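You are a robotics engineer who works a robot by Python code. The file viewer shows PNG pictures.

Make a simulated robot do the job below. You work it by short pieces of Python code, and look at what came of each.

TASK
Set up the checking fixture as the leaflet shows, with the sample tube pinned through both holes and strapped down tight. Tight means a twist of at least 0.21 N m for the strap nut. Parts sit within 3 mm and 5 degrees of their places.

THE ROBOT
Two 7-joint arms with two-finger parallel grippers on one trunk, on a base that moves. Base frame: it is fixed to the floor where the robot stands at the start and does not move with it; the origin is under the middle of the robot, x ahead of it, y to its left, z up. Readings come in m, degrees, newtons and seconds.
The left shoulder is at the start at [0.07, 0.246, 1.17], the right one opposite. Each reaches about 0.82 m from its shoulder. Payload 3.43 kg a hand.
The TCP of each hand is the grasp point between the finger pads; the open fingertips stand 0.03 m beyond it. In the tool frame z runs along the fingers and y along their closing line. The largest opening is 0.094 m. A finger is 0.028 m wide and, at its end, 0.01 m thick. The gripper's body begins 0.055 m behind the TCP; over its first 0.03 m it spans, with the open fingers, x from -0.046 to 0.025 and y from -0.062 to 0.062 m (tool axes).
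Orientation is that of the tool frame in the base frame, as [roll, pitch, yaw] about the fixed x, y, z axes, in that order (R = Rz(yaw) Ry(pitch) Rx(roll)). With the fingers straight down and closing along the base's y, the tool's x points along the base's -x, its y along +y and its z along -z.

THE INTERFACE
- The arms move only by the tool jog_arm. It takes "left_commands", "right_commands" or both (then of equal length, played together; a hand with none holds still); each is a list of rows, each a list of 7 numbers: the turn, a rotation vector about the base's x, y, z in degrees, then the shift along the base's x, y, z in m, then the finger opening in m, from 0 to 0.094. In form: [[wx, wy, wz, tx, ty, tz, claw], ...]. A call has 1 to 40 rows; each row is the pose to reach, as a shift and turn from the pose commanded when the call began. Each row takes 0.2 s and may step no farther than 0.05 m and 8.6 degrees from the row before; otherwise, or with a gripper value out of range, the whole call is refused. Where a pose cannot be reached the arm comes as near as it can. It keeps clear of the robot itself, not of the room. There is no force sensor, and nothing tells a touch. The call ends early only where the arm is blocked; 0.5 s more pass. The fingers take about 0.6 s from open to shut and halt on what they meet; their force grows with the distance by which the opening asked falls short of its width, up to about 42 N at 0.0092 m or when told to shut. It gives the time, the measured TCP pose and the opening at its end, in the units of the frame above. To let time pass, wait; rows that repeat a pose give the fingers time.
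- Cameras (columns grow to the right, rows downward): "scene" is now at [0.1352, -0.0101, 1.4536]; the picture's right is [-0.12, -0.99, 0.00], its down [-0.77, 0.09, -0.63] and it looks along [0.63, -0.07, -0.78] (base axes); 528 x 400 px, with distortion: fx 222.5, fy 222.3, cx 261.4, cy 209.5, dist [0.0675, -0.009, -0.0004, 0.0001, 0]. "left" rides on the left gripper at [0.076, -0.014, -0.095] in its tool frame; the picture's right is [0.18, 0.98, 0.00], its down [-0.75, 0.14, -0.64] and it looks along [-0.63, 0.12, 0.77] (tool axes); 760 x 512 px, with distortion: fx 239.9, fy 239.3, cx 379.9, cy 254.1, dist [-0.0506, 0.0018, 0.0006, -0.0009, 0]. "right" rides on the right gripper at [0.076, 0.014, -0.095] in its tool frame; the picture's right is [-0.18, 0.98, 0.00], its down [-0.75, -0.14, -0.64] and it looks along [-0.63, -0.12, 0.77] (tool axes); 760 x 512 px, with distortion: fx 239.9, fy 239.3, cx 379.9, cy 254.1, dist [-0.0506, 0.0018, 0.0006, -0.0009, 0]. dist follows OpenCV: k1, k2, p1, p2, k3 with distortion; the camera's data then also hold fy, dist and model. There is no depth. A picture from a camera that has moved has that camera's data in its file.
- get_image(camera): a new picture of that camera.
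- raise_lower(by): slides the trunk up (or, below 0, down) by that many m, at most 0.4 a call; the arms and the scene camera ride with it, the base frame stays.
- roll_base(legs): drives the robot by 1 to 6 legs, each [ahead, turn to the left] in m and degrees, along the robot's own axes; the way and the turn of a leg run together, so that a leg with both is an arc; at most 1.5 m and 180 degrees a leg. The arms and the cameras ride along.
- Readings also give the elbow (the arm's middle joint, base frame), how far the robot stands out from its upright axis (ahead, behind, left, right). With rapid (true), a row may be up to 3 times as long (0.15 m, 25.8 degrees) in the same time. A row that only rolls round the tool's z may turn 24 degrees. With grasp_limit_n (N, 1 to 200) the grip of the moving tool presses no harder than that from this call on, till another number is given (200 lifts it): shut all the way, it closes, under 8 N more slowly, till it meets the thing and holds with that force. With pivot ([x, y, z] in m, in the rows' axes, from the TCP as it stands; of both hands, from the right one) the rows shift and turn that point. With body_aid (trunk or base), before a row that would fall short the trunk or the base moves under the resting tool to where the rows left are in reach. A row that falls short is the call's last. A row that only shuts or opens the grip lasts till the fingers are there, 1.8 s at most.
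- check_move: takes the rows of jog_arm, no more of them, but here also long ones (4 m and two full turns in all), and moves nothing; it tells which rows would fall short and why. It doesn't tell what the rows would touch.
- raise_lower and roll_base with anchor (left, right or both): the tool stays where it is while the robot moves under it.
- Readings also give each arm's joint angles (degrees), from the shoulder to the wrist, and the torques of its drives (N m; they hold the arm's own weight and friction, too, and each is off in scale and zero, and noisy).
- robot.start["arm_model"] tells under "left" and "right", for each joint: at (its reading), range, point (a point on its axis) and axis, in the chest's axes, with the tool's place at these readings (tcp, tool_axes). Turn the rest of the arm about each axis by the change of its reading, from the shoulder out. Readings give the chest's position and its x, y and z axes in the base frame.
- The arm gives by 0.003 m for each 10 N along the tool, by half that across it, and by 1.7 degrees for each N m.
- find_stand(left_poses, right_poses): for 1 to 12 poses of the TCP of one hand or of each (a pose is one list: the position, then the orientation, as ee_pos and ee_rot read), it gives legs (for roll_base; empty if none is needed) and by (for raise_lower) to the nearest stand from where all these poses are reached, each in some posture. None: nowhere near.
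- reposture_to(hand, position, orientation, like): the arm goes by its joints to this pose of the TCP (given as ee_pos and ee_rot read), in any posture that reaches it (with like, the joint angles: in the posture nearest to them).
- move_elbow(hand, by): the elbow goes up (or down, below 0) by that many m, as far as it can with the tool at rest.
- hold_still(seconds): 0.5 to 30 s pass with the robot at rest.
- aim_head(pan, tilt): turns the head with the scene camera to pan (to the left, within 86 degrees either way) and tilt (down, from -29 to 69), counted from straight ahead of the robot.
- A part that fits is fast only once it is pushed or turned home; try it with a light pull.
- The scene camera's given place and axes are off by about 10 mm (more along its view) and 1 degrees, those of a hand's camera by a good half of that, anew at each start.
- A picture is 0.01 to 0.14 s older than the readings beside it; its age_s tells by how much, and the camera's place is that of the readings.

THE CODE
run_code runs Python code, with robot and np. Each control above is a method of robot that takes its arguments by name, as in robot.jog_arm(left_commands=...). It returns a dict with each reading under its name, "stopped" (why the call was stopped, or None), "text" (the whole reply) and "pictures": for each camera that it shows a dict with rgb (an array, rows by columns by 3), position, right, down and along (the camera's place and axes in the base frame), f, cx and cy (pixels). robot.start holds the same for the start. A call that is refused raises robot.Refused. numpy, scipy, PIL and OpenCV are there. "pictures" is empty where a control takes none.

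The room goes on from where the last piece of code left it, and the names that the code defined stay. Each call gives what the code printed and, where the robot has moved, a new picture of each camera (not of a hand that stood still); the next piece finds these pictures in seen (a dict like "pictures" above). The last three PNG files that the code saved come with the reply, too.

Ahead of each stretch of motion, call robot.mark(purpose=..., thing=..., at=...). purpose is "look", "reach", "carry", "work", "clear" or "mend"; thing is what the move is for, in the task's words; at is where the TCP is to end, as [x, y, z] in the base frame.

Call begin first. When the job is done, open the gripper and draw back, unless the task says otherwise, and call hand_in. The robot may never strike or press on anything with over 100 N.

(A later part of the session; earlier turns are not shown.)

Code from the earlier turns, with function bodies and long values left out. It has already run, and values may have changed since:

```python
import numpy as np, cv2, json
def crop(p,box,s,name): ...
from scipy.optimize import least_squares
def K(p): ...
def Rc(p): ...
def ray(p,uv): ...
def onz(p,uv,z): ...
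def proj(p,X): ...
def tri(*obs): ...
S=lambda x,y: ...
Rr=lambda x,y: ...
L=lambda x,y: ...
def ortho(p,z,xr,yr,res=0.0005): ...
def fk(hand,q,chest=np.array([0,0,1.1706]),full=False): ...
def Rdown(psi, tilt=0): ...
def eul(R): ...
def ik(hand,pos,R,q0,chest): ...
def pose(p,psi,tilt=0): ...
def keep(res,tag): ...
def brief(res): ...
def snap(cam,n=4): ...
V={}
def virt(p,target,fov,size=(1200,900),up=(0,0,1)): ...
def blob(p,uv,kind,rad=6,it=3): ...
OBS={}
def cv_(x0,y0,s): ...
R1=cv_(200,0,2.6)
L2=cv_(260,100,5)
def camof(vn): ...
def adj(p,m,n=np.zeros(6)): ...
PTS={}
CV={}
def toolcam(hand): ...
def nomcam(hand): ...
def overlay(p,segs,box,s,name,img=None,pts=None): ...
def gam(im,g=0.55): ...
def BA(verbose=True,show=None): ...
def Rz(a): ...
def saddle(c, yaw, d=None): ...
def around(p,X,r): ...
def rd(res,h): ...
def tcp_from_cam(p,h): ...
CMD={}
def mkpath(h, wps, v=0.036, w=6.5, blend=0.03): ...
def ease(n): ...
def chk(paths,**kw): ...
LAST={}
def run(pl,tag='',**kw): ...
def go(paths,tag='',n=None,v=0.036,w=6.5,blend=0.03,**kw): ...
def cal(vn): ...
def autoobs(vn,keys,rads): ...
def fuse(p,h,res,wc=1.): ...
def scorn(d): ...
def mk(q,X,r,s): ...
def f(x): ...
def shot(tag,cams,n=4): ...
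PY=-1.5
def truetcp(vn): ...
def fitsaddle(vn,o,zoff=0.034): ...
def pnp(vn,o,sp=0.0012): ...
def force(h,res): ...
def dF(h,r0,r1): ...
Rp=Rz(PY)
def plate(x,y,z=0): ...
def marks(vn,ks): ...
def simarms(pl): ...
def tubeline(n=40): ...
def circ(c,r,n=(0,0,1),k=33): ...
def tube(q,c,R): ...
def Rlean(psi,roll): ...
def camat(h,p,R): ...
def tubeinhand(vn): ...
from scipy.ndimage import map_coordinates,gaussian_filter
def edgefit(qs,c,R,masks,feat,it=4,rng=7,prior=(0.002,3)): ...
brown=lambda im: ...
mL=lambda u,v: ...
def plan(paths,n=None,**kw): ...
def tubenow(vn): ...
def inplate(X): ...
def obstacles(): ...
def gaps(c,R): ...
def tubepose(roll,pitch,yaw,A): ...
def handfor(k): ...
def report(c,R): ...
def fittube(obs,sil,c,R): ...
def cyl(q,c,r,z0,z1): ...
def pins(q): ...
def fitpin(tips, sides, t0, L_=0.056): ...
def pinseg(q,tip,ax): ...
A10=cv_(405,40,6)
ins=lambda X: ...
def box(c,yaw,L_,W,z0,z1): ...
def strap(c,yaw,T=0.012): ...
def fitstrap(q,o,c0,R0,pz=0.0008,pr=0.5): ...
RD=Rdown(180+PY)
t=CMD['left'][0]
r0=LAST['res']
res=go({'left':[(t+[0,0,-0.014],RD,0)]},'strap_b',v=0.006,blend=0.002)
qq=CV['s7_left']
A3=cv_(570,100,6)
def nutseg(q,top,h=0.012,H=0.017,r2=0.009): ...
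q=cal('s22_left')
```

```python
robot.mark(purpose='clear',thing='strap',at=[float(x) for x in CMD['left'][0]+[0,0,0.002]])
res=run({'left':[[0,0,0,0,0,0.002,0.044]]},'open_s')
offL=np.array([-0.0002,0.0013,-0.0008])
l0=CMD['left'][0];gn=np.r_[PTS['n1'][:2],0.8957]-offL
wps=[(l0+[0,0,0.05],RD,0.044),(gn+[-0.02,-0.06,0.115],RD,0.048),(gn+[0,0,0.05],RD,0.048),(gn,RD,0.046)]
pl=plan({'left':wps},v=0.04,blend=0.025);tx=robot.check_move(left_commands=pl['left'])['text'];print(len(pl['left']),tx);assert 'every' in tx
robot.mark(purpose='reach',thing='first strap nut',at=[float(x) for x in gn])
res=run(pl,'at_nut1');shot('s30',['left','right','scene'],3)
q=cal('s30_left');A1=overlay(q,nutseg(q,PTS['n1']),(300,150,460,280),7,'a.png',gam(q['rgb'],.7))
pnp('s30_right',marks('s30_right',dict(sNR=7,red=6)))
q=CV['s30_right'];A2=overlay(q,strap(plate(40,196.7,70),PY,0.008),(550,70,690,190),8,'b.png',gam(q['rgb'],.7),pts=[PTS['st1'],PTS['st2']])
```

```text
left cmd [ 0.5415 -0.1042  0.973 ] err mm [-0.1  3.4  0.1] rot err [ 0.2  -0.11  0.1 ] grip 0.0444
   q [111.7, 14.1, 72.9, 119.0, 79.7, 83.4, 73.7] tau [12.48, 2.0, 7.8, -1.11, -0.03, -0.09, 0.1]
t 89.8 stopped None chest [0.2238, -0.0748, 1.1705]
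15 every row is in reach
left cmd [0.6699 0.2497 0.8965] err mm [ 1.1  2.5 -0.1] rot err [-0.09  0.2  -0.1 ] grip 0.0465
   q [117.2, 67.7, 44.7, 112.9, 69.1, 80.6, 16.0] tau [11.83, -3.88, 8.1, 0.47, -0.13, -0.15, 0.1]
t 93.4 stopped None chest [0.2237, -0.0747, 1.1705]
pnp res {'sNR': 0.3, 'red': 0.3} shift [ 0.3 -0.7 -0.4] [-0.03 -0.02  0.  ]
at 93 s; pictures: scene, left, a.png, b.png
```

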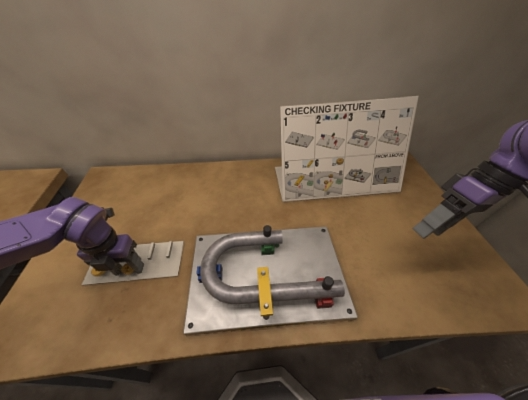

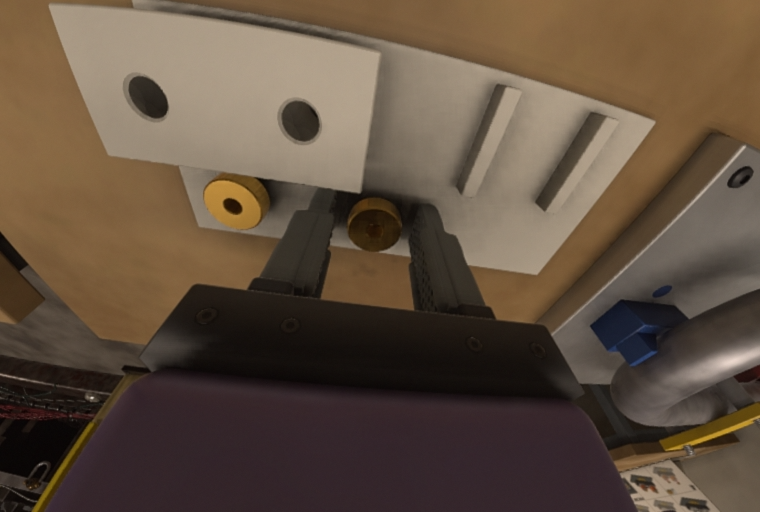

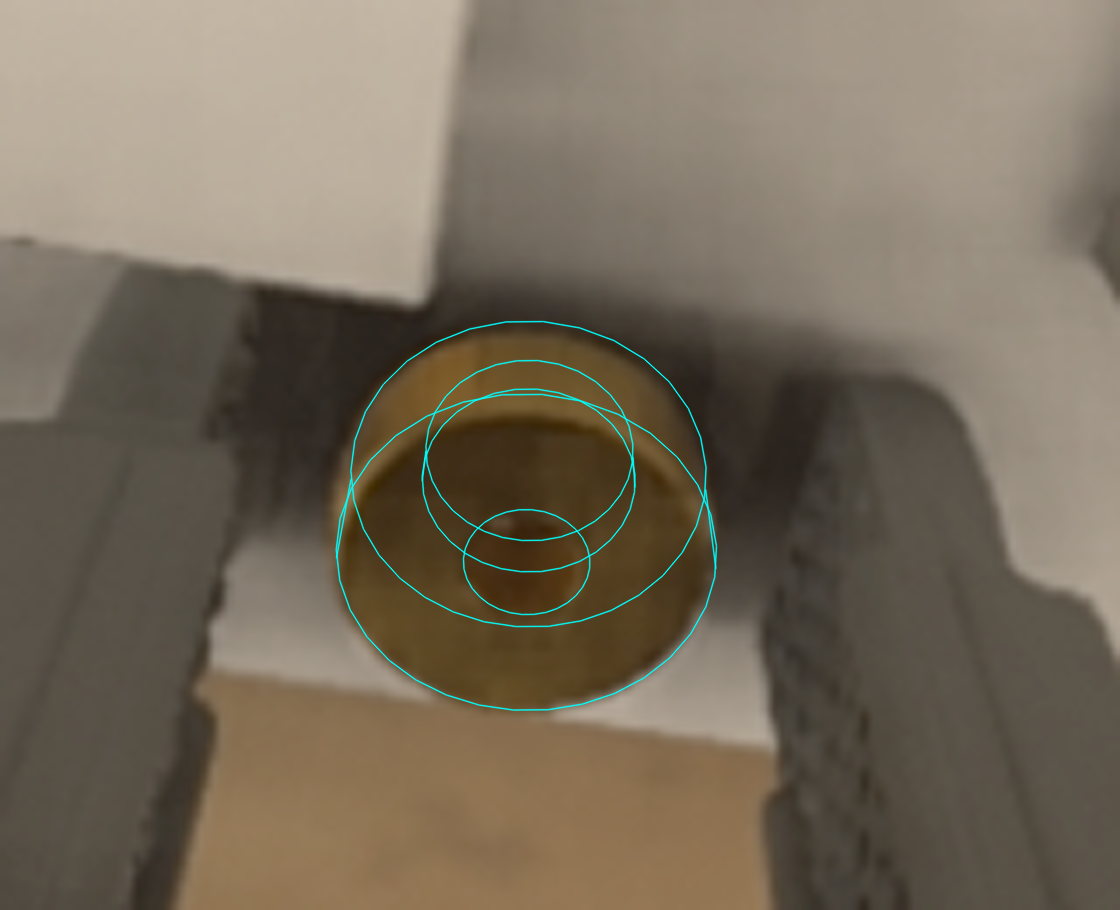

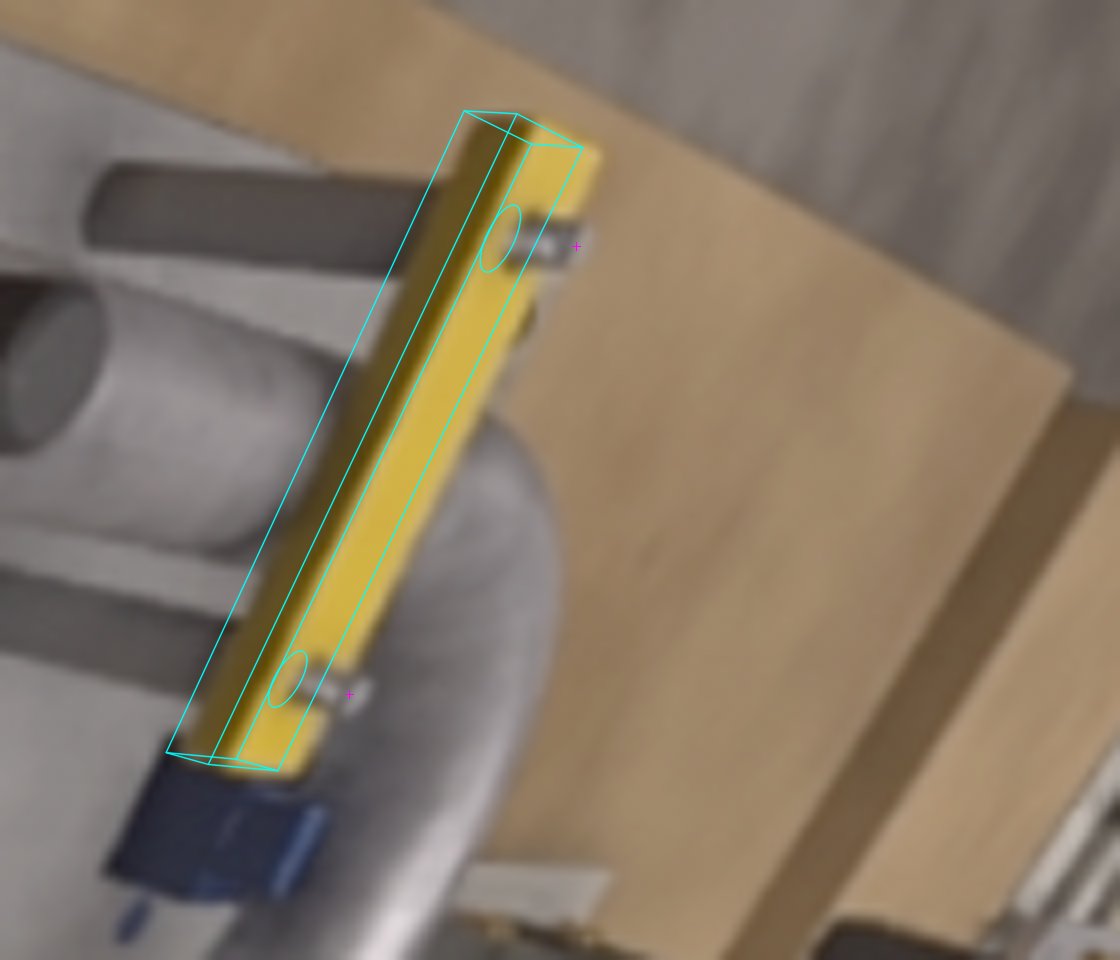

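```python
def fitcirc(q,pix,z,r=None):
    X=np.array([onz(q,p,z) for p in pix])[:,:2]
    f=lambda x:np.linalg.norm(X-x[:2],axis=1)-(x[2] if r is None else r)
    x=least_squares(f,np.r_[X.mean(0),0.015],x_scale=1e-3).x;return np.r_[x[:2],z],x[2],f(x)*1e3
def goldedge(q,c0,r0=0.0145,angs=range(0,360,10),sign=1):
    im=gaussian_filter(q['rgb'].astype(float).mean(2),0.6);out=[]
    for a in angs:
        rr=np.arange(r0-0.0025,r0+0.0025,0.0001);pts=c0+np.c_[rr*np.cos(np.radians(a)),rr*np.sin(np.radians(a)),0*rr];uv=proj(q,pts)
        g=np.gradient(map_coordinates(im,[uv[:,1],uv[:,0]],order=3))*sign;out.append(uv[g.argmax()])
    return np.array(out)
o=marks('s30_left',dict(blue=11,n2=12));o['sFL']=(740.3,177.3);pnp('s30_left',o);q=CV['s30_left'];tt,Rt=truetcp('s30_left')
cN,rN,e=fitcirc(q,goldedge(q,PTS['n1']+[-0.0007,0.0003,0]),PTS['n1'][2]);print(cN,rN,np.round(e,1));print('tcp',tt,'cmd',CMD['left'][0],'nut-tcp',(cN-tt)*1e3)
overlay(q,[circ(cN,rN)],(335,185,415,265),12,'a.png',gam(q['rgb'],.6),pts=[cN])
```

```text
pnp res {'blue': 0.6, 'n2': 0.2, 'sFL': 0.5} shift [-0.  -0.2 -1.2] [-0.01  0.03 -0.02]
[0.6693 0.2511 0.8787] 0.014210544695254929 [-0.1 -0.  -0.1 -0.   0.  -0.  -0.  -0.1 -0.1 -0.2  0.4  0.5  0.2  0.1 -0.1 -0.3 -0.3 -0.1  0.  -0.1 -0.3 -0.1  0.  -0.1  0.   0.2  0.3  0.1  0.3
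 -0.1 -0.1 -0.1 -0.1 -0.1  0.  -0.1]
tcp [0.6709 0.2512 0.8952] cmd [0.6699 0.2497 0.8965] nut-tcp [ -1.6297  -0.0945 -16.5057]
at 93 s; pictures: a.png
```

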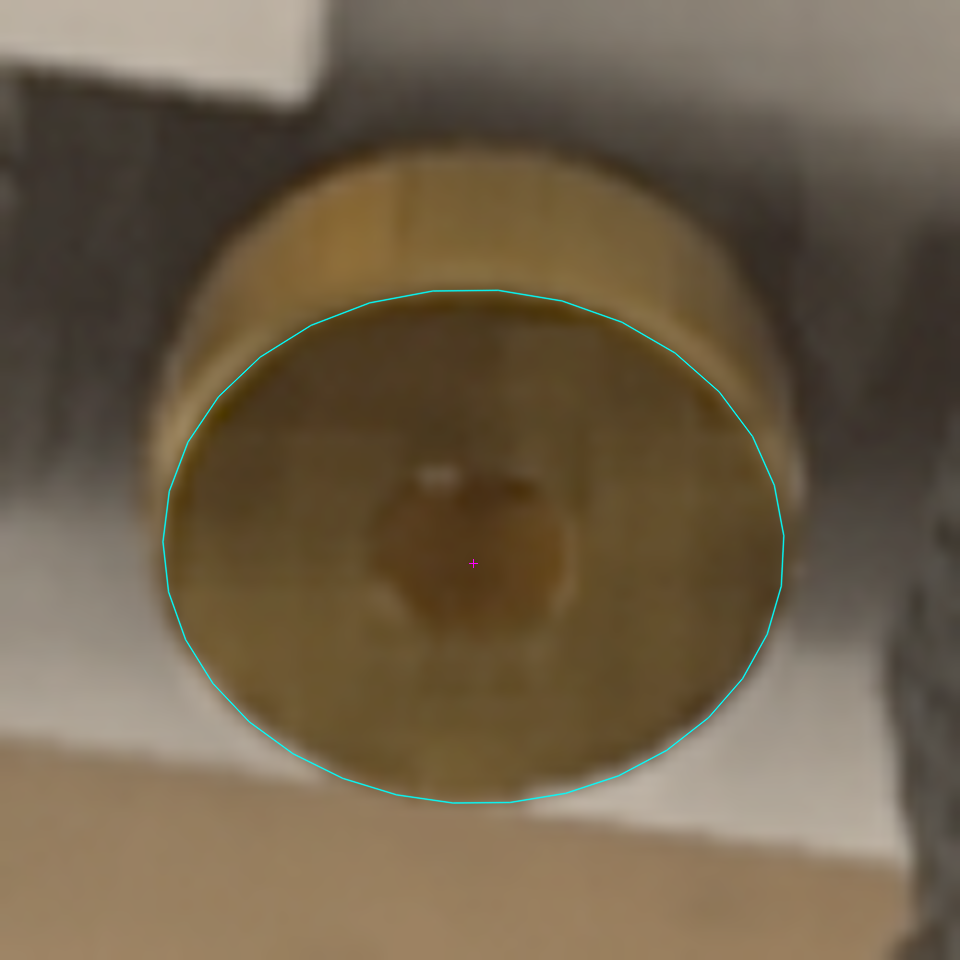

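```python
A1=cv_(335,185,12)
OBS['s30_left']=dict(o);OBS['s30_left']['n1']=A1(472,559)
A4=cv_(105,80,6);OBS['s19_left']=dict(st1=A4(95,175),st2=A4(706,263))
OBS['s27_left']=marks('s27_left',dict(sNL=10));OBS['s27_left']['st2']=cv_(300,85,6)(516,397)
B=cv_(290,100,6);OBS['s25_left']=dict(stL=B(587,357),stR=B(450,1015),n1=cv_(225,0,9)(452,432));OBS['s25_left'].update(marks('s25_left',dict(sNL=11)))
OBS['s8_left']=marks('s8_left',dict(blue=16,sFR=12,sFL=10,stR=7,stL=6))
OBS['s12_left']=marks('s12_left',dict(blue=14,sFL=12))
OBS['s23_left']=marks('s23_left',dict(sFR=9))
OBS['s22_left']=marks('s22_left',dict(n2=9))
BA(show=['n1','n2','st1','st2','sNR','red','green'])
for v in ['s2_left','s7_left','s8_left','s10_left','s12_left','s17_left','s19_left','s22_left','s25_left','s27_left','s30_left']: print(v,np.round((truetcp(v)[0]-V[v]['tcp'])*1e3,1))
tt,Rt=truetcp('s30_left');print(tt,(onz(CV['s30_left'],OBS['s30_left']['n1'],PTS['n1'][2])-tt)*1e3)
```

```text
g [ 0.0244  0.0215  0.0392 -0.0632  0.0134  0.0475  0.03    0.0003]
scene [ 0.6378 -0.5963 -0.1195] [-3.7012  3.8659  9.2989] sd [0.1569 0.1293 0.0774] [1.635  1.8915 1.1216]
left [ 0.3978  0.1234 -0.072 ] [2.616  2.0391 4.1608] sd [0.0654 0.0482 0.0451] [0.1606 0.5994 0.7891]
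right [-0.5847  0.0986  0.3897] [-0.3148  2.7347 -2.3997] sd [0.0729 0.0494 0.0491] [0.1869 0.6055 0.8203]
n1 [0.6696 0.2509 0.8791] [0.3 0.3 1. ]
n2 [0.674  0.3255 0.8792] [0.4 0.4 1. ]
st1 [ 0.5066 -0.1027  0.9596] [0.3 0.3 1. ]
st2 [ 0.5784 -0.1048  0.9592] [0.3 0.3 1. ]
sNR [ 0.4975 -0.2993  0.8788] [0.4 0.4 1. ]
red [ 0.5381 -0.2735  0.8784] [0.3 0.3 1. ]
green [ 0.6909 -0.1576  0.8784] [0.3 0.3 1. ]
s0_scene {} [ 0.1 -0.1  0. ]
s0_right {} [0.9 0.3 0.2]
s0_left {'n2': 0.76} [-0.5 -0.1  0.3]
s1_scene {} [-0.1  0.1 -0. ]
s1_right {'dG1': 0.69, 'st2': 0.92, 'n2': 0.62, 'k1': 0.64, 'k2': 1.02} [0.  0.1 1.1]
s1_left {'hR': 0.68} [-0.7  0.9  0.8]
s2_right {'hR': 0.83} [ 0.  -0.1  0.4]
s2_left {} [ 0.1 -0.4  0.1]
s2_scene {} [ 0.   0.  -0.1]
s4_right {} [ 0.3 -0.4 -0.5]
s5_right {} [ 0.4 -0.1 -0.4]
s7_left {} [-0.2  0.3 -0.3]
s7_right {} [-0.1  0.2 -0.4]
s10_right {} [-0.   0.1  0.2]
s10_left {} [-0.2 -0.4  0.5]
s17_left {} [-0.1  0.  -0.2]
s30_left {} [-0.2 -0.4 -0.9]
s19_left {} [-0.2  0.1  0.5]
s27_left {} [ 0.3 -0.3 -0.4]
s25_left {} [ 0.4  0.2 -0. ]
s8_left {} [-0.1  0.1 -0.4]
s12_left {} [-0.1 -0.1 -0.1]
s23_left {} [-0.1  0.3 -0.2]
s22_left {} [ 0.2 -0.2  0.1]
left {3: 0.84} 
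right {1: 0.77, 3: 0.72} 
s2_left [ 0.  -0.5  0.1]
s7_left [-0.2  0.3 -0.3]
s8_left [-0.1 -0.  -0.5]
s10_left [-0.3 -0.4  0.4]
s12_left [-0.1 -0.1 -0.1]
s17_left [-0.1  0.1 -0.2]
s19_left [-0.3  0.1  0.5]
s22_left [ 0.2 -0.2  0.1]
s25_left [ 0.4  0.2 -0. ]
s27_left [ 0.3 -0.4 -0.4]
s30_left [-0.2 -0.4 -0.8]
[0.6708 0.251  0.8955] [ -1.2527   0.0062 -16.3992]
at 93 s; pictures: none, as the robot has not moved
```

```python
ZP=0.8784
res=run({'left':[[0,0,0,-0.0011,0,0,0.04],[0,0,0,-0.0011,0,0,0.]]},'grip_nut1');shot('s31',['left'],3)
assert 0.025<res['left_grip_width']<0.033
l0=CMD['left'][0];PS=266;RN=Rdown(PS);tn=np.r_[PTS['st2'][:2],1.027]-offL
wps=[(l0+[0,0,0.06],RD,0),(l0+[-0.015,-0.05,0.135],Rdown(195),0),(tn+[0,0.01,0.01],RN,0),(tn,RN,0)]
pl=plan({'left':wps},v=0.04,w=7.5,blend=0.025);tx=robot.check_move(left_commands=pl['left'])['text'];print(len(pl['left']),tx);assert 'every' in tx
robot.mark(purpose='carry',thing='first strap nut',at=[float(x) for x in np.r_[PTS['st2'][:2],0.99]])
res=run(pl,'pre_nut1');shot('s32',['left','right','scene'])
q=cal('s32_left');A1=overlay(q,[circ(PTS['st2'],0.0029),circ(PTS['st1'],0.0029)],(220,120,440,270),6,'a.png',gam(q['rgb'],.7))
pnp('s32_right',marks('s32_right',dict(sNR=7,red=6)))
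q=CV['s32_right'];A2=overlay(q,[],(550,70,690,210),8,'b.png',gam(q['rgb'],.7),pts=[PTS['st1'],PTS['st2']])
```

```text
left cmd [0.6688 0.2497 0.8965] err mm [ 0.8  2.4 -0.2] rot err [-0.09  0.2  -0.1 ] grip 0.0285
   q [117.3, 67.9, 44.6, 113.2, 69.0, 80.6, 16.1] tau [11.11, -4.8, 8.24, -0.01, -0.04, -0.12, 0.02]
t 94.4 stopped None chest [0.2236, -0.0747, 1.1705]
16 every row is in reach
left cmd [ 0.5786 -0.1061  1.0278] err mm [1.  1.9 0.4] rot err [-0.09  0.21  0.3 ] grip 0.0285
   q [114.3, 16.1, 78.0, 111.9, 83.0, 92.1, 149.7] tau [12.76, 1.02, 8.52, -2.24, 0.08, -0.05, 0.01]
t 98.2 stopped None chest [0.2245, -0.0743, 1.1699]
pnp res {'sNR': 0.6, 'red': 0.6} shift [ 0.2 -0.5 -0.3] [-0.01 -0.02  0.02]
at 98 s; pictures: scene, left, a.png, b.png
```

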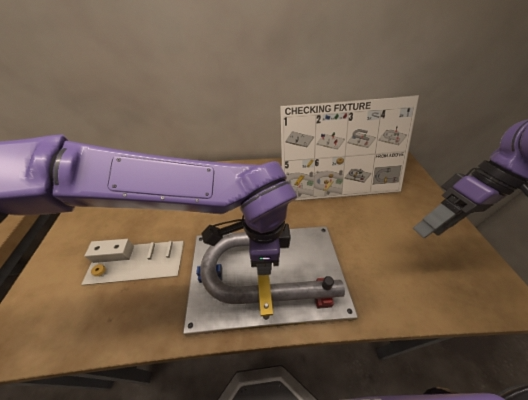

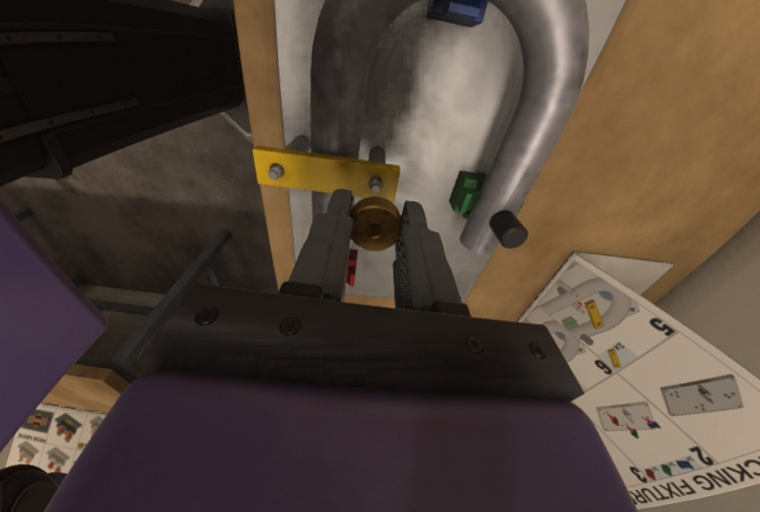

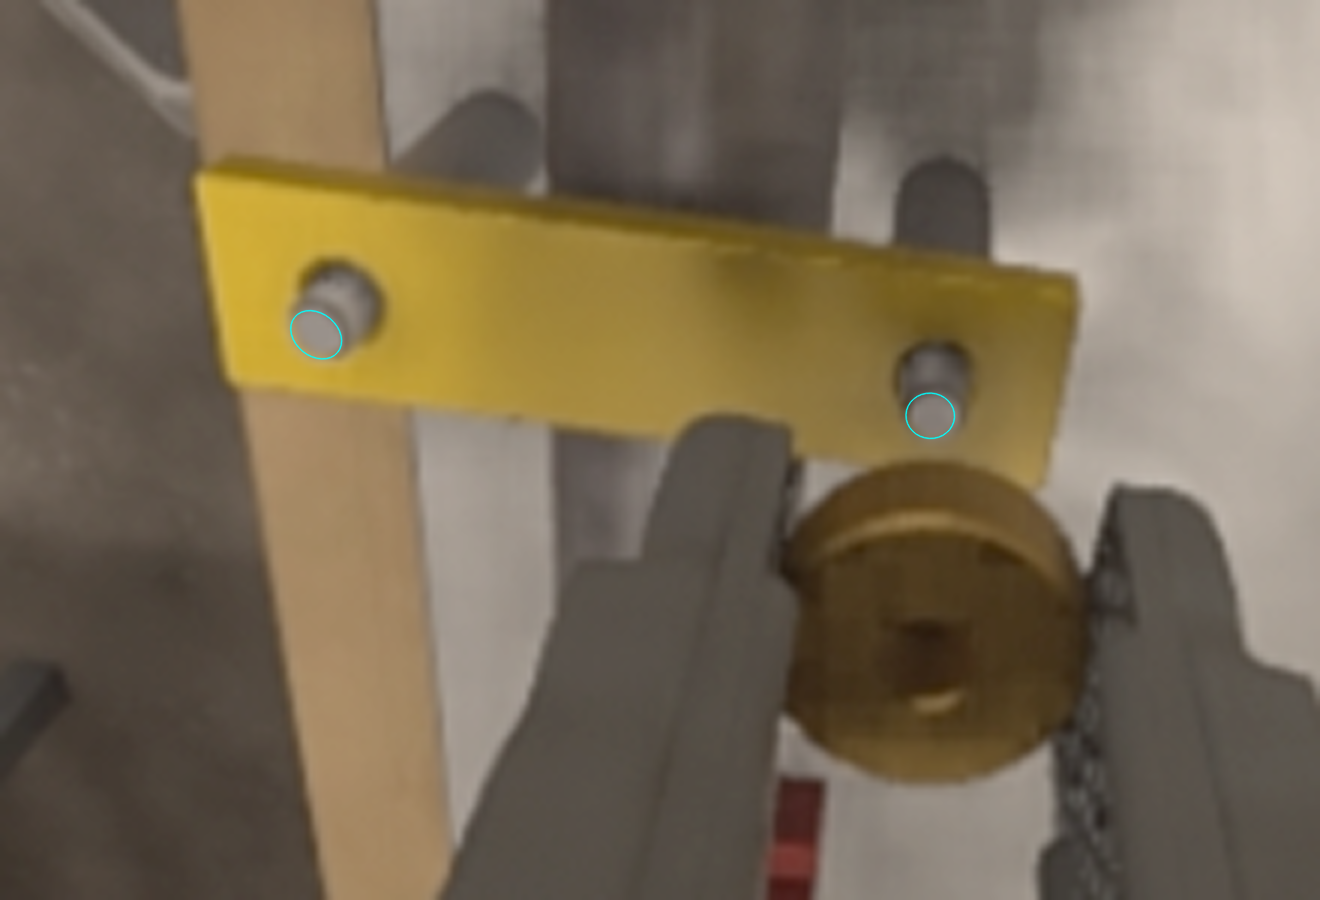

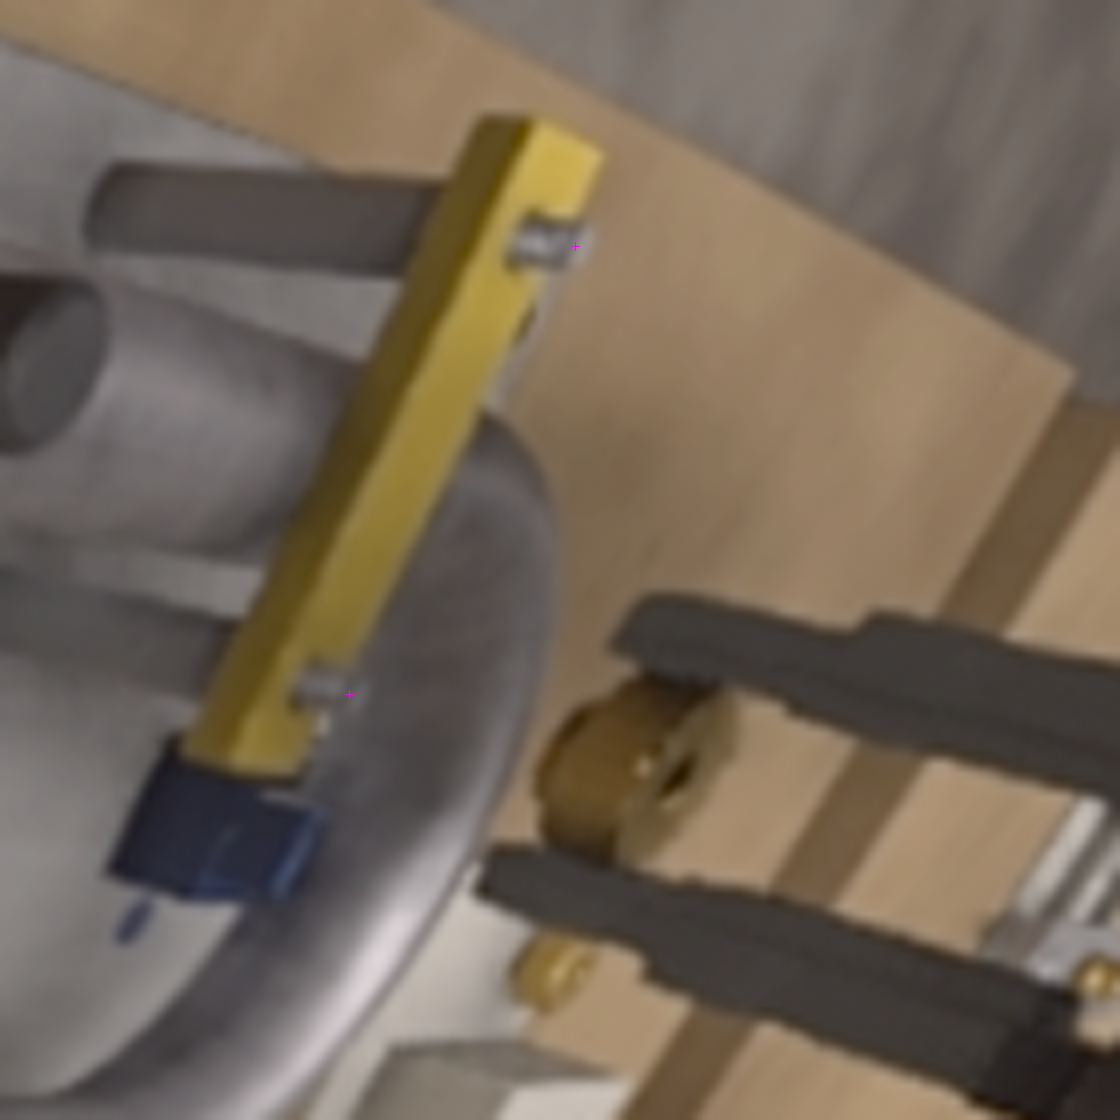

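```python
pnp('s32_left',dict(st1=A1(316,335),st2=A1(931,415)));q=CV['s32_left'];tt,Rt=truetcp('s32_left')
zt_=tt[2]-0.0164
hN=onz(q,A1(928,663),zt_);print('hole',inplate(hN))
q31=cal('s31_left');t31=V['s31_left']['tcp']
e_=goldedge(q31,np.r_[t31[:2],t31[2]-0.0164],angs=list(range(-50,51,10))+list(range(130,231,10)));c31,r31,er=fitcirc(q31,e_,t31[2]-0.0164);print('in hand at pick',(c31-t31)*1e3,r31,np.round(er,1))
cN,_,er=fitcirc(q,e_,zt_);print('nut',inplate(cN),'tcp',inplate(tt),'stud',inplate(PTS['st2']),'cmd',inplate(CMD['left'][0]))
qR=CV['s32_right'];print('tri',inplate(tri((q,A1(928,663)),(qR,A2(683,776)))[0]))
print('strap corners',[inplate(tri((q,A1(*a)),(qR,A2(*b)))[0])[0] for a,b in(((198,178),(603,155)),((231,381),(533,119)),((1045,488),(230,768)),((1079,292),(300,778)))])
overlay(q,nutseg(q,cN),(335,165,415,265),10,'a.png',gam(q['rgb'],.6),pts=[cN])
```

```text
pnp res {'st1': 0.1, 'st2': 0.1} shift [-0.1 -0.1 -0.1] [-0.   -0.   -0.01]
hole [[ 76.6 196.3 133. ]]
in hand at pick [ -0.8681  -0.0017 -16.4   ] 0.014161286097402418 [-0.1  0.2 -0.   0.1 -0.  -0.2  0.1 -0.1 -0.1  0.   0.1  0.2  0.1 -0.1 -0.1 -0.  -0.  -0.1  0.  -0.1  0.1  0.1]
nut [[ 76.5 195.9 133. ]] tcp [[ 76.5 196.8 149.4]] stud [[ 75.8 196.6  80.8]] cmd [[ 76.1 195.3 149.4]]
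tri [[ 76.  196.6 133.4]]
strap corners [array([-10.9, 210.3,  73. ]), array([-11.4, 184.9,  71.9]), array([ 91.9, 185.3,  73. ]), array([ 91.9, 211.3,  73.3])]
at 98 s; pictures: a.png
```

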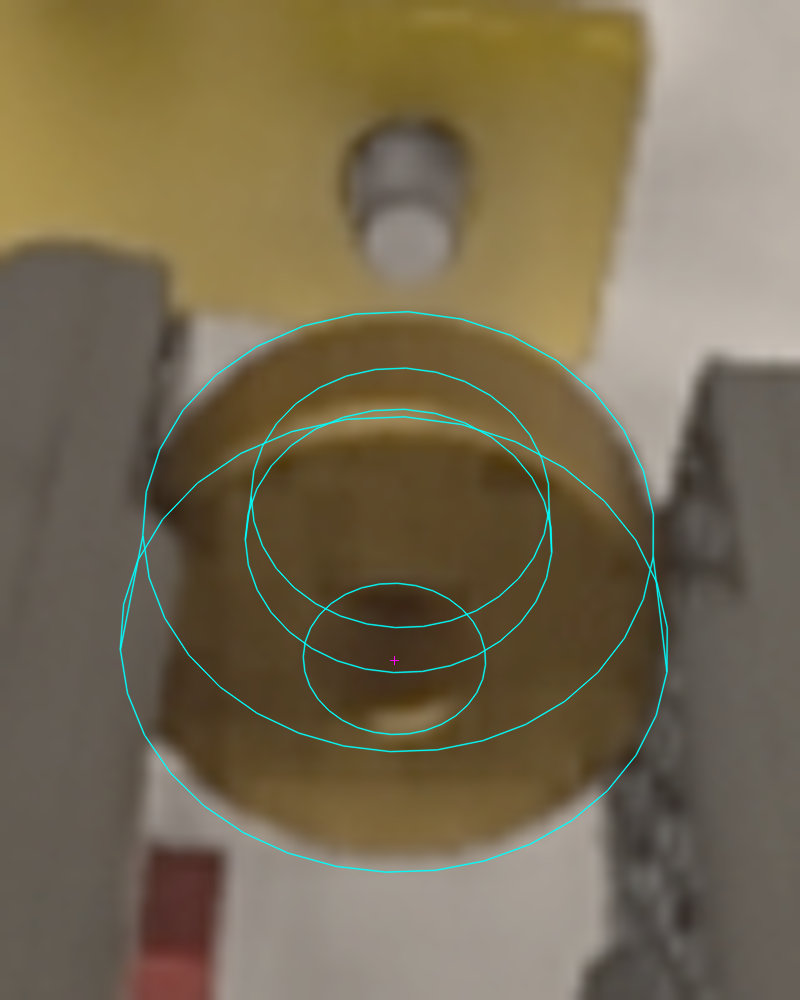

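```python
t=CMD['left'][0]+Rp@[-0.0006,0.0002,0];r0=LAST['res'];RN=Rdown(PS)
p1_=plan({'left':[(t+[0,0,-0.030],RN,0)]},v=0.014)['left'];e=p1_[-1]
res=run({'left':p1_+[e[:5]+[-z,0.] for z in(0.034,0.037,0.039)]},'nut1_touch');print('force',dF('left',r0,res));rfree=r0
shot('s33',['left','right'],3);print(inplate(V['s33_left']['tcp']),inplate(CMD['left'][0]))
q=cal('s33_left');A1=overlay(q,[circ(PTS['st1'],0.0029)],(200,130,440,280),6,'a.png',gam(q['rgb'],.7))
overlay(cal('s33_right'),[],(560,120,650,190),12,'b.png',gam(V['s33_right']['rgb'],.7))
```

```text
left cmd [ 0.578  -0.1058  0.9888] err mm [0.1 1.3 2.7] rot err [0.01 0.1  0.2 ] grip 0.0285
   q [110.8, 15.1, 75.0, 112.6, 79.7, 88.3, 152.7] tau [10.77, 0.71, 6.8, -0.93, 0.07, -0.47, -0.01]
t 99.8 stopped None chest [0.2241, -0.0742, 1.17]
force [-0.0933 -2.4894 -7.229 ]
[[ 75.5 196.5 111.5]] [[ 75.5 195.5 110.4]]
at 100 s; pictures: scene, left, a.png, b.png
```

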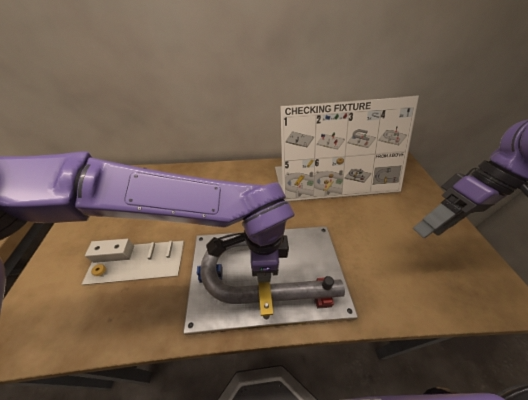

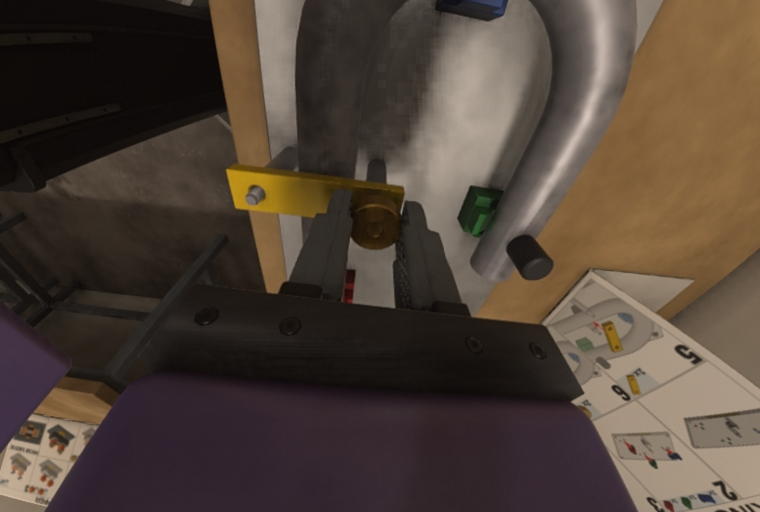

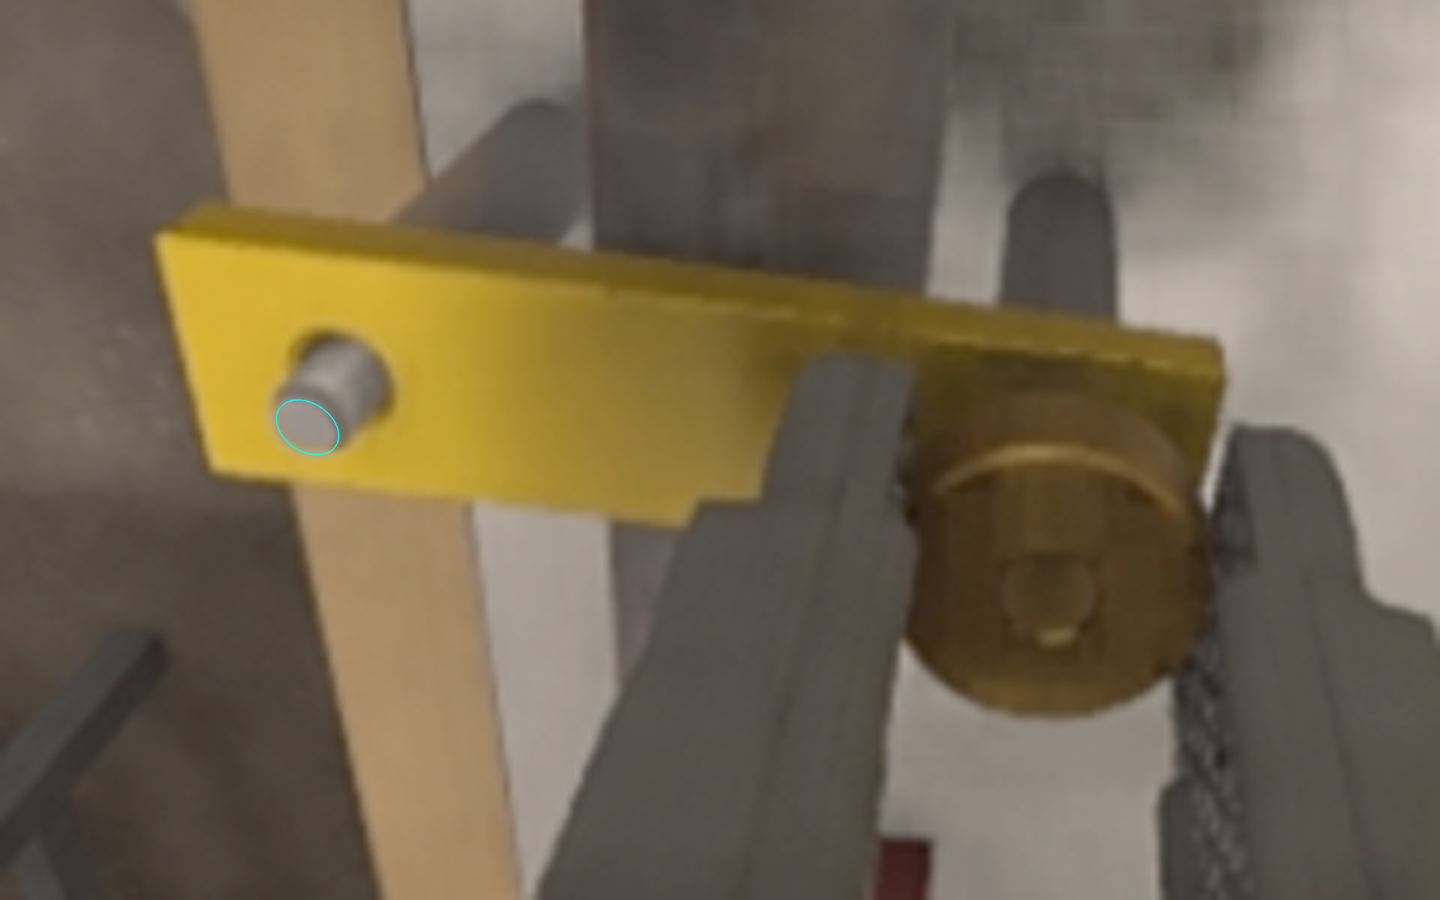

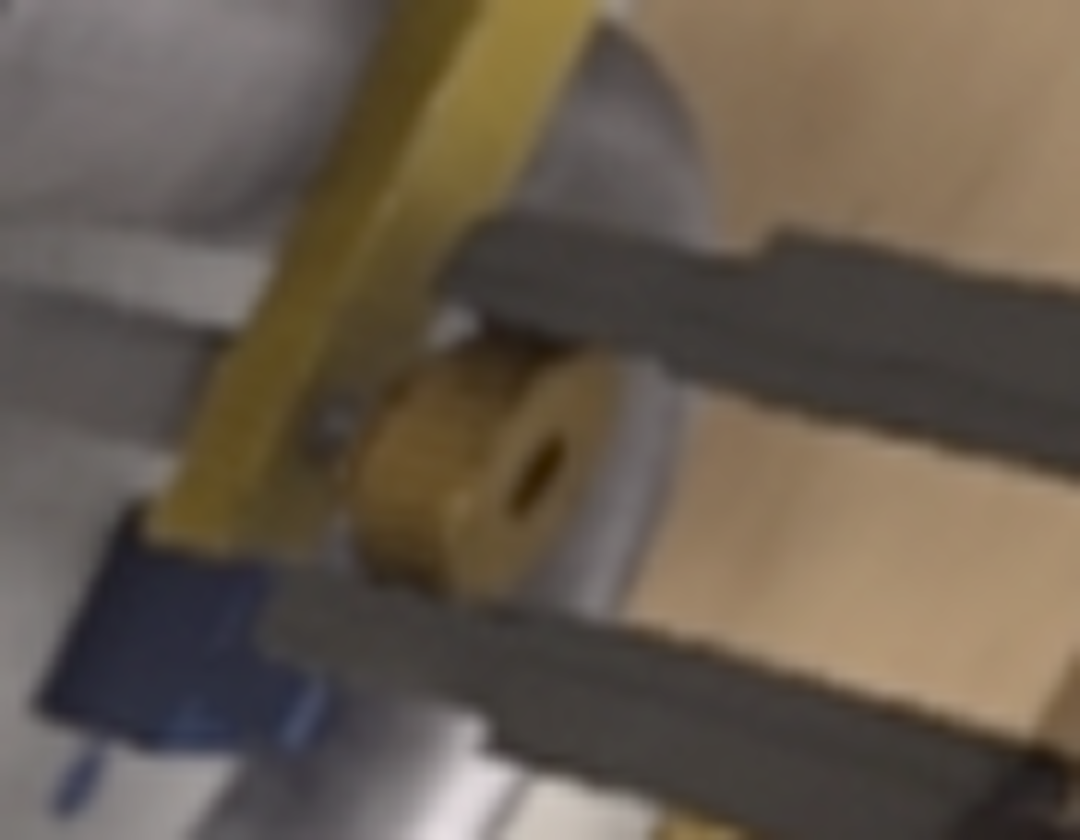

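```python
def spin(deg,dz=0,grip=0.,step=22,shift=(0,0)):
    n=int(np.ceil(abs(deg)/step+1.3));u=np.arange(1,n+1);vel=np.minimum(1,np.minimum(u,n+1-u)/1.8);e=np.cumsum(vel)/vel.sum()
    return [[0,0,float(deg*x),float(shift[0]*x),float(shift[1]*x),float(dz*x),grip] for x in e]
rows=spin(-315,-0.0011,step=19);print(len(rows),np.abs(np.diff([0]+[r[2] for r in rows])).max(),robot.check_move(left_commands=rows)['text'])
robot.mark(purpose='work',thing='first strap nut',at=[float(x) for x in CMD['left'][0]+[0,0,-0.006]])
res=run({'left':rows},'turn1');print('force',dF('left',rfree,res))
shot('s34',['left','right'],3);print(inplate(V['s34_left']['tcp']),inplate(CMD['left'][0]))
q=cal('s34_left');A1=overlay(q,[circ(PTS['st1'],0.0029)],(220,80,460,280),5,'a.png',gam(q['rgb'],.7))
overlay(cal('s34_right'),[],(560,120,650,190),12,'b.png',gam(V['s34_right']['rgb'],.7))
```

```text
18 18.409090909090935 every row is in reach
left cmd [ 0.578  -0.1058  0.9877] err mm [0.9 2.  1.6] rot err [-0.07  0.08  0.4 ] grip 0.0285
   q [116.9, 13.4, 69.9, 112.7, 87.3, 81.4, -161.3] tau [11.25, 0.52, 6.28, -1.38, -0.02, -0.33, -0.01]
t 104.0 stopped None chest [0.224, -0.0744, 1.1699]
force [ 0.6661 -1.2646 -7.3462]
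[[ 75.9 197.  110.2]] [[ 75.5 195.5 109.3]]
at 104 s; pictures: scene, left, a.png, b.png
```

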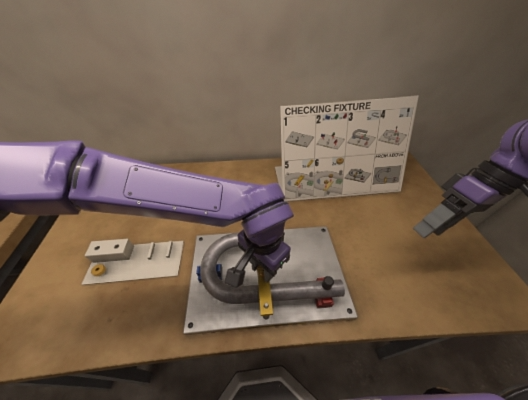

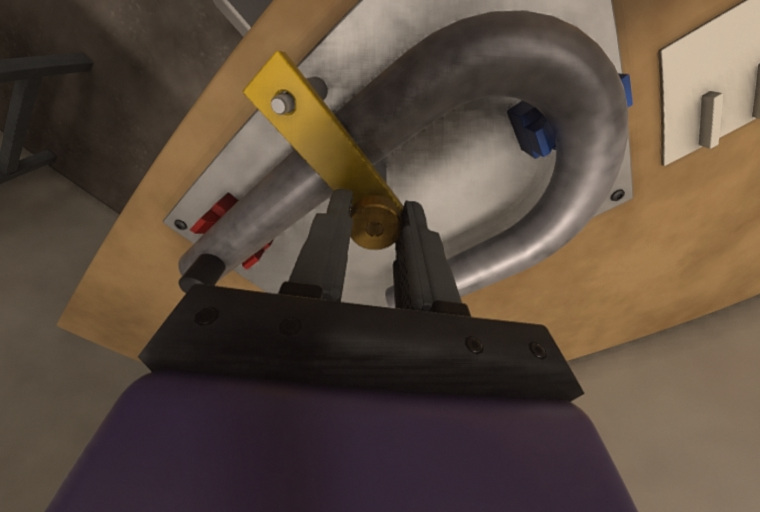

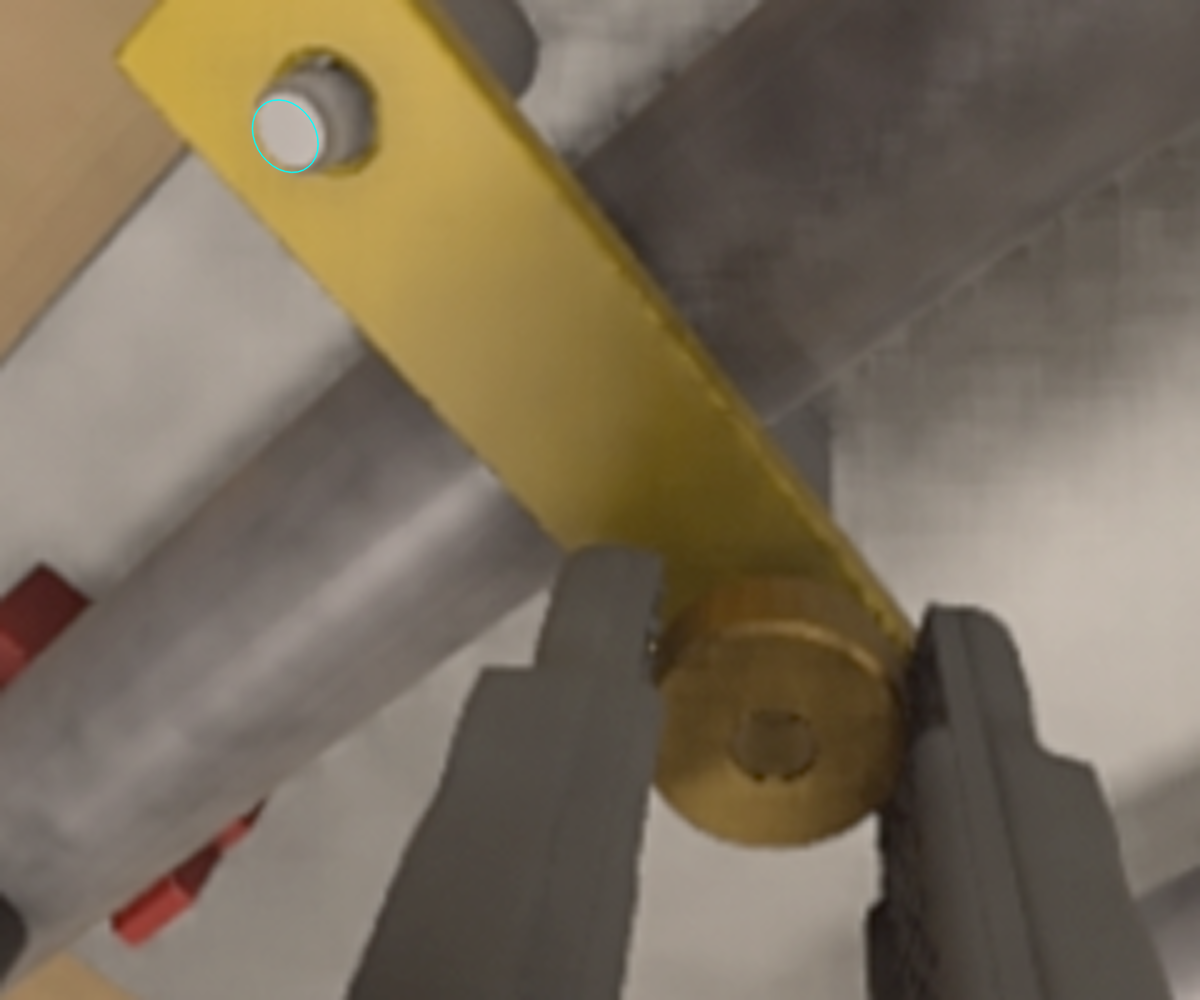

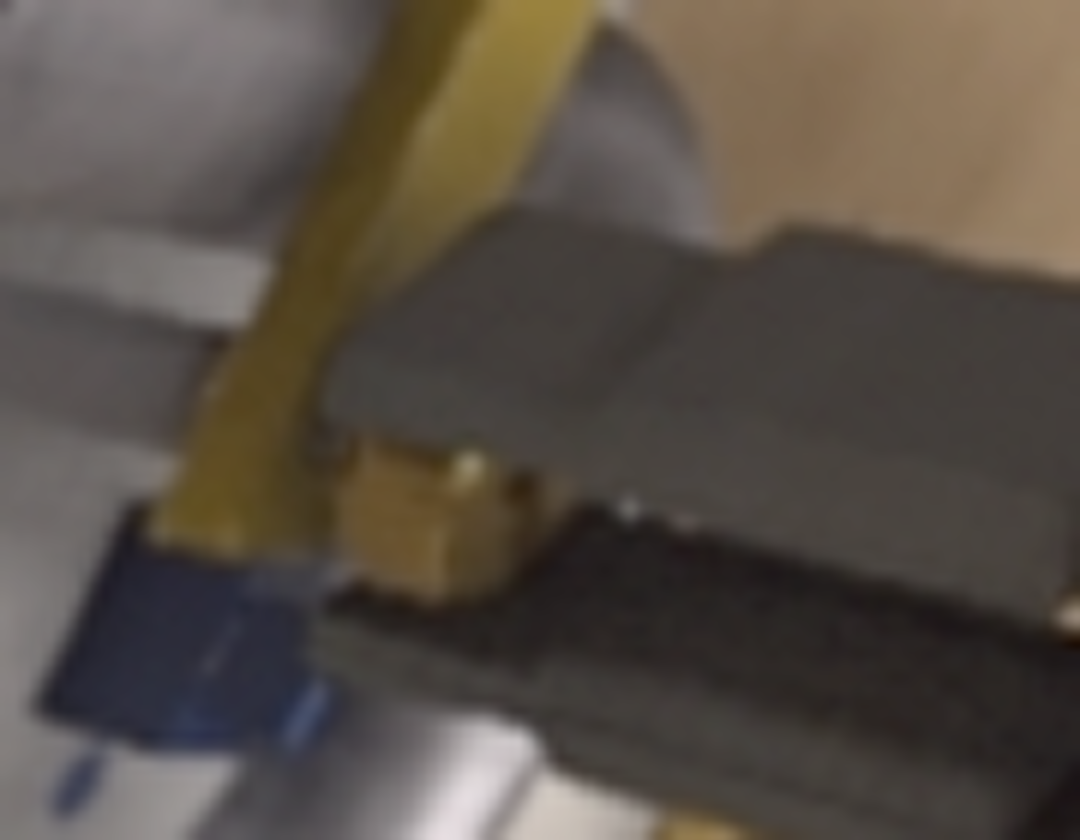

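```python
PITCH=0.00125
def cycle(back,fwd,dz0=0.,grip=0.0235,shift=(0,0),step=23):
    rows=[[0,0,0,0,0,0,0.039]]+spin(back,dz0,0.039,step,shift)
    b=np.array(rows[-1]);rows.append(list(b[:6])+[grip])
    for r in spin(-fwd,-PITCH*fwd/360,grip,step): rows.append([float(x) for x in b[:6]+r[:6]]+[grip])
    return [[float(x) for x in r] for r in rows]
def nutview(tag,k='st2',name='b.png'):
    shot(tag,['left','right'],3);print('tcp',inplate(V[tag+'_left']['tcp']),'cmd',inplate(CMD['left'][0]))
    q=cal(tag+'_right');overlay(q,[],(560,120,650,190) if k=='st2' else (585,70,675,140),12,name,gam(q['rgb'],.7))
rows=cycle(326,330,dz0=0.0022);print(len(rows),np.abs(np.diff([0]+[r[2] for r in rows])).max(),robot.check_move(left_commands=rows)['text'])
res=run({'left':rows},'turn2');print('force',dF('left',rfree,res));nutview('s35')
```

```text
34 21.83823529411768 every row is in reach
left cmd [ 0.578  -0.1058  0.9888] err mm [ 1.5  2.  -0.9] rot err [-0.16 -0.12  0.  ] grip 0.0291
   q [116.7, 13.2, 69.8, 112.8, 86.9, 81.1, -165.3] tau [12.51, 0.97, 7.64, -1.1, 0.38, -0.02, 0.0]
t 112.1 stopped None chest [0.2247, -0.0741, 1.1707]
force [-1.4891 -0.0386 -1.9787]
tcp [[ 76.2 196.6 110.1]] cmd [[ 75.5 195.5 110.4]]
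at 112 s; pictures: scene, left, b.png
```

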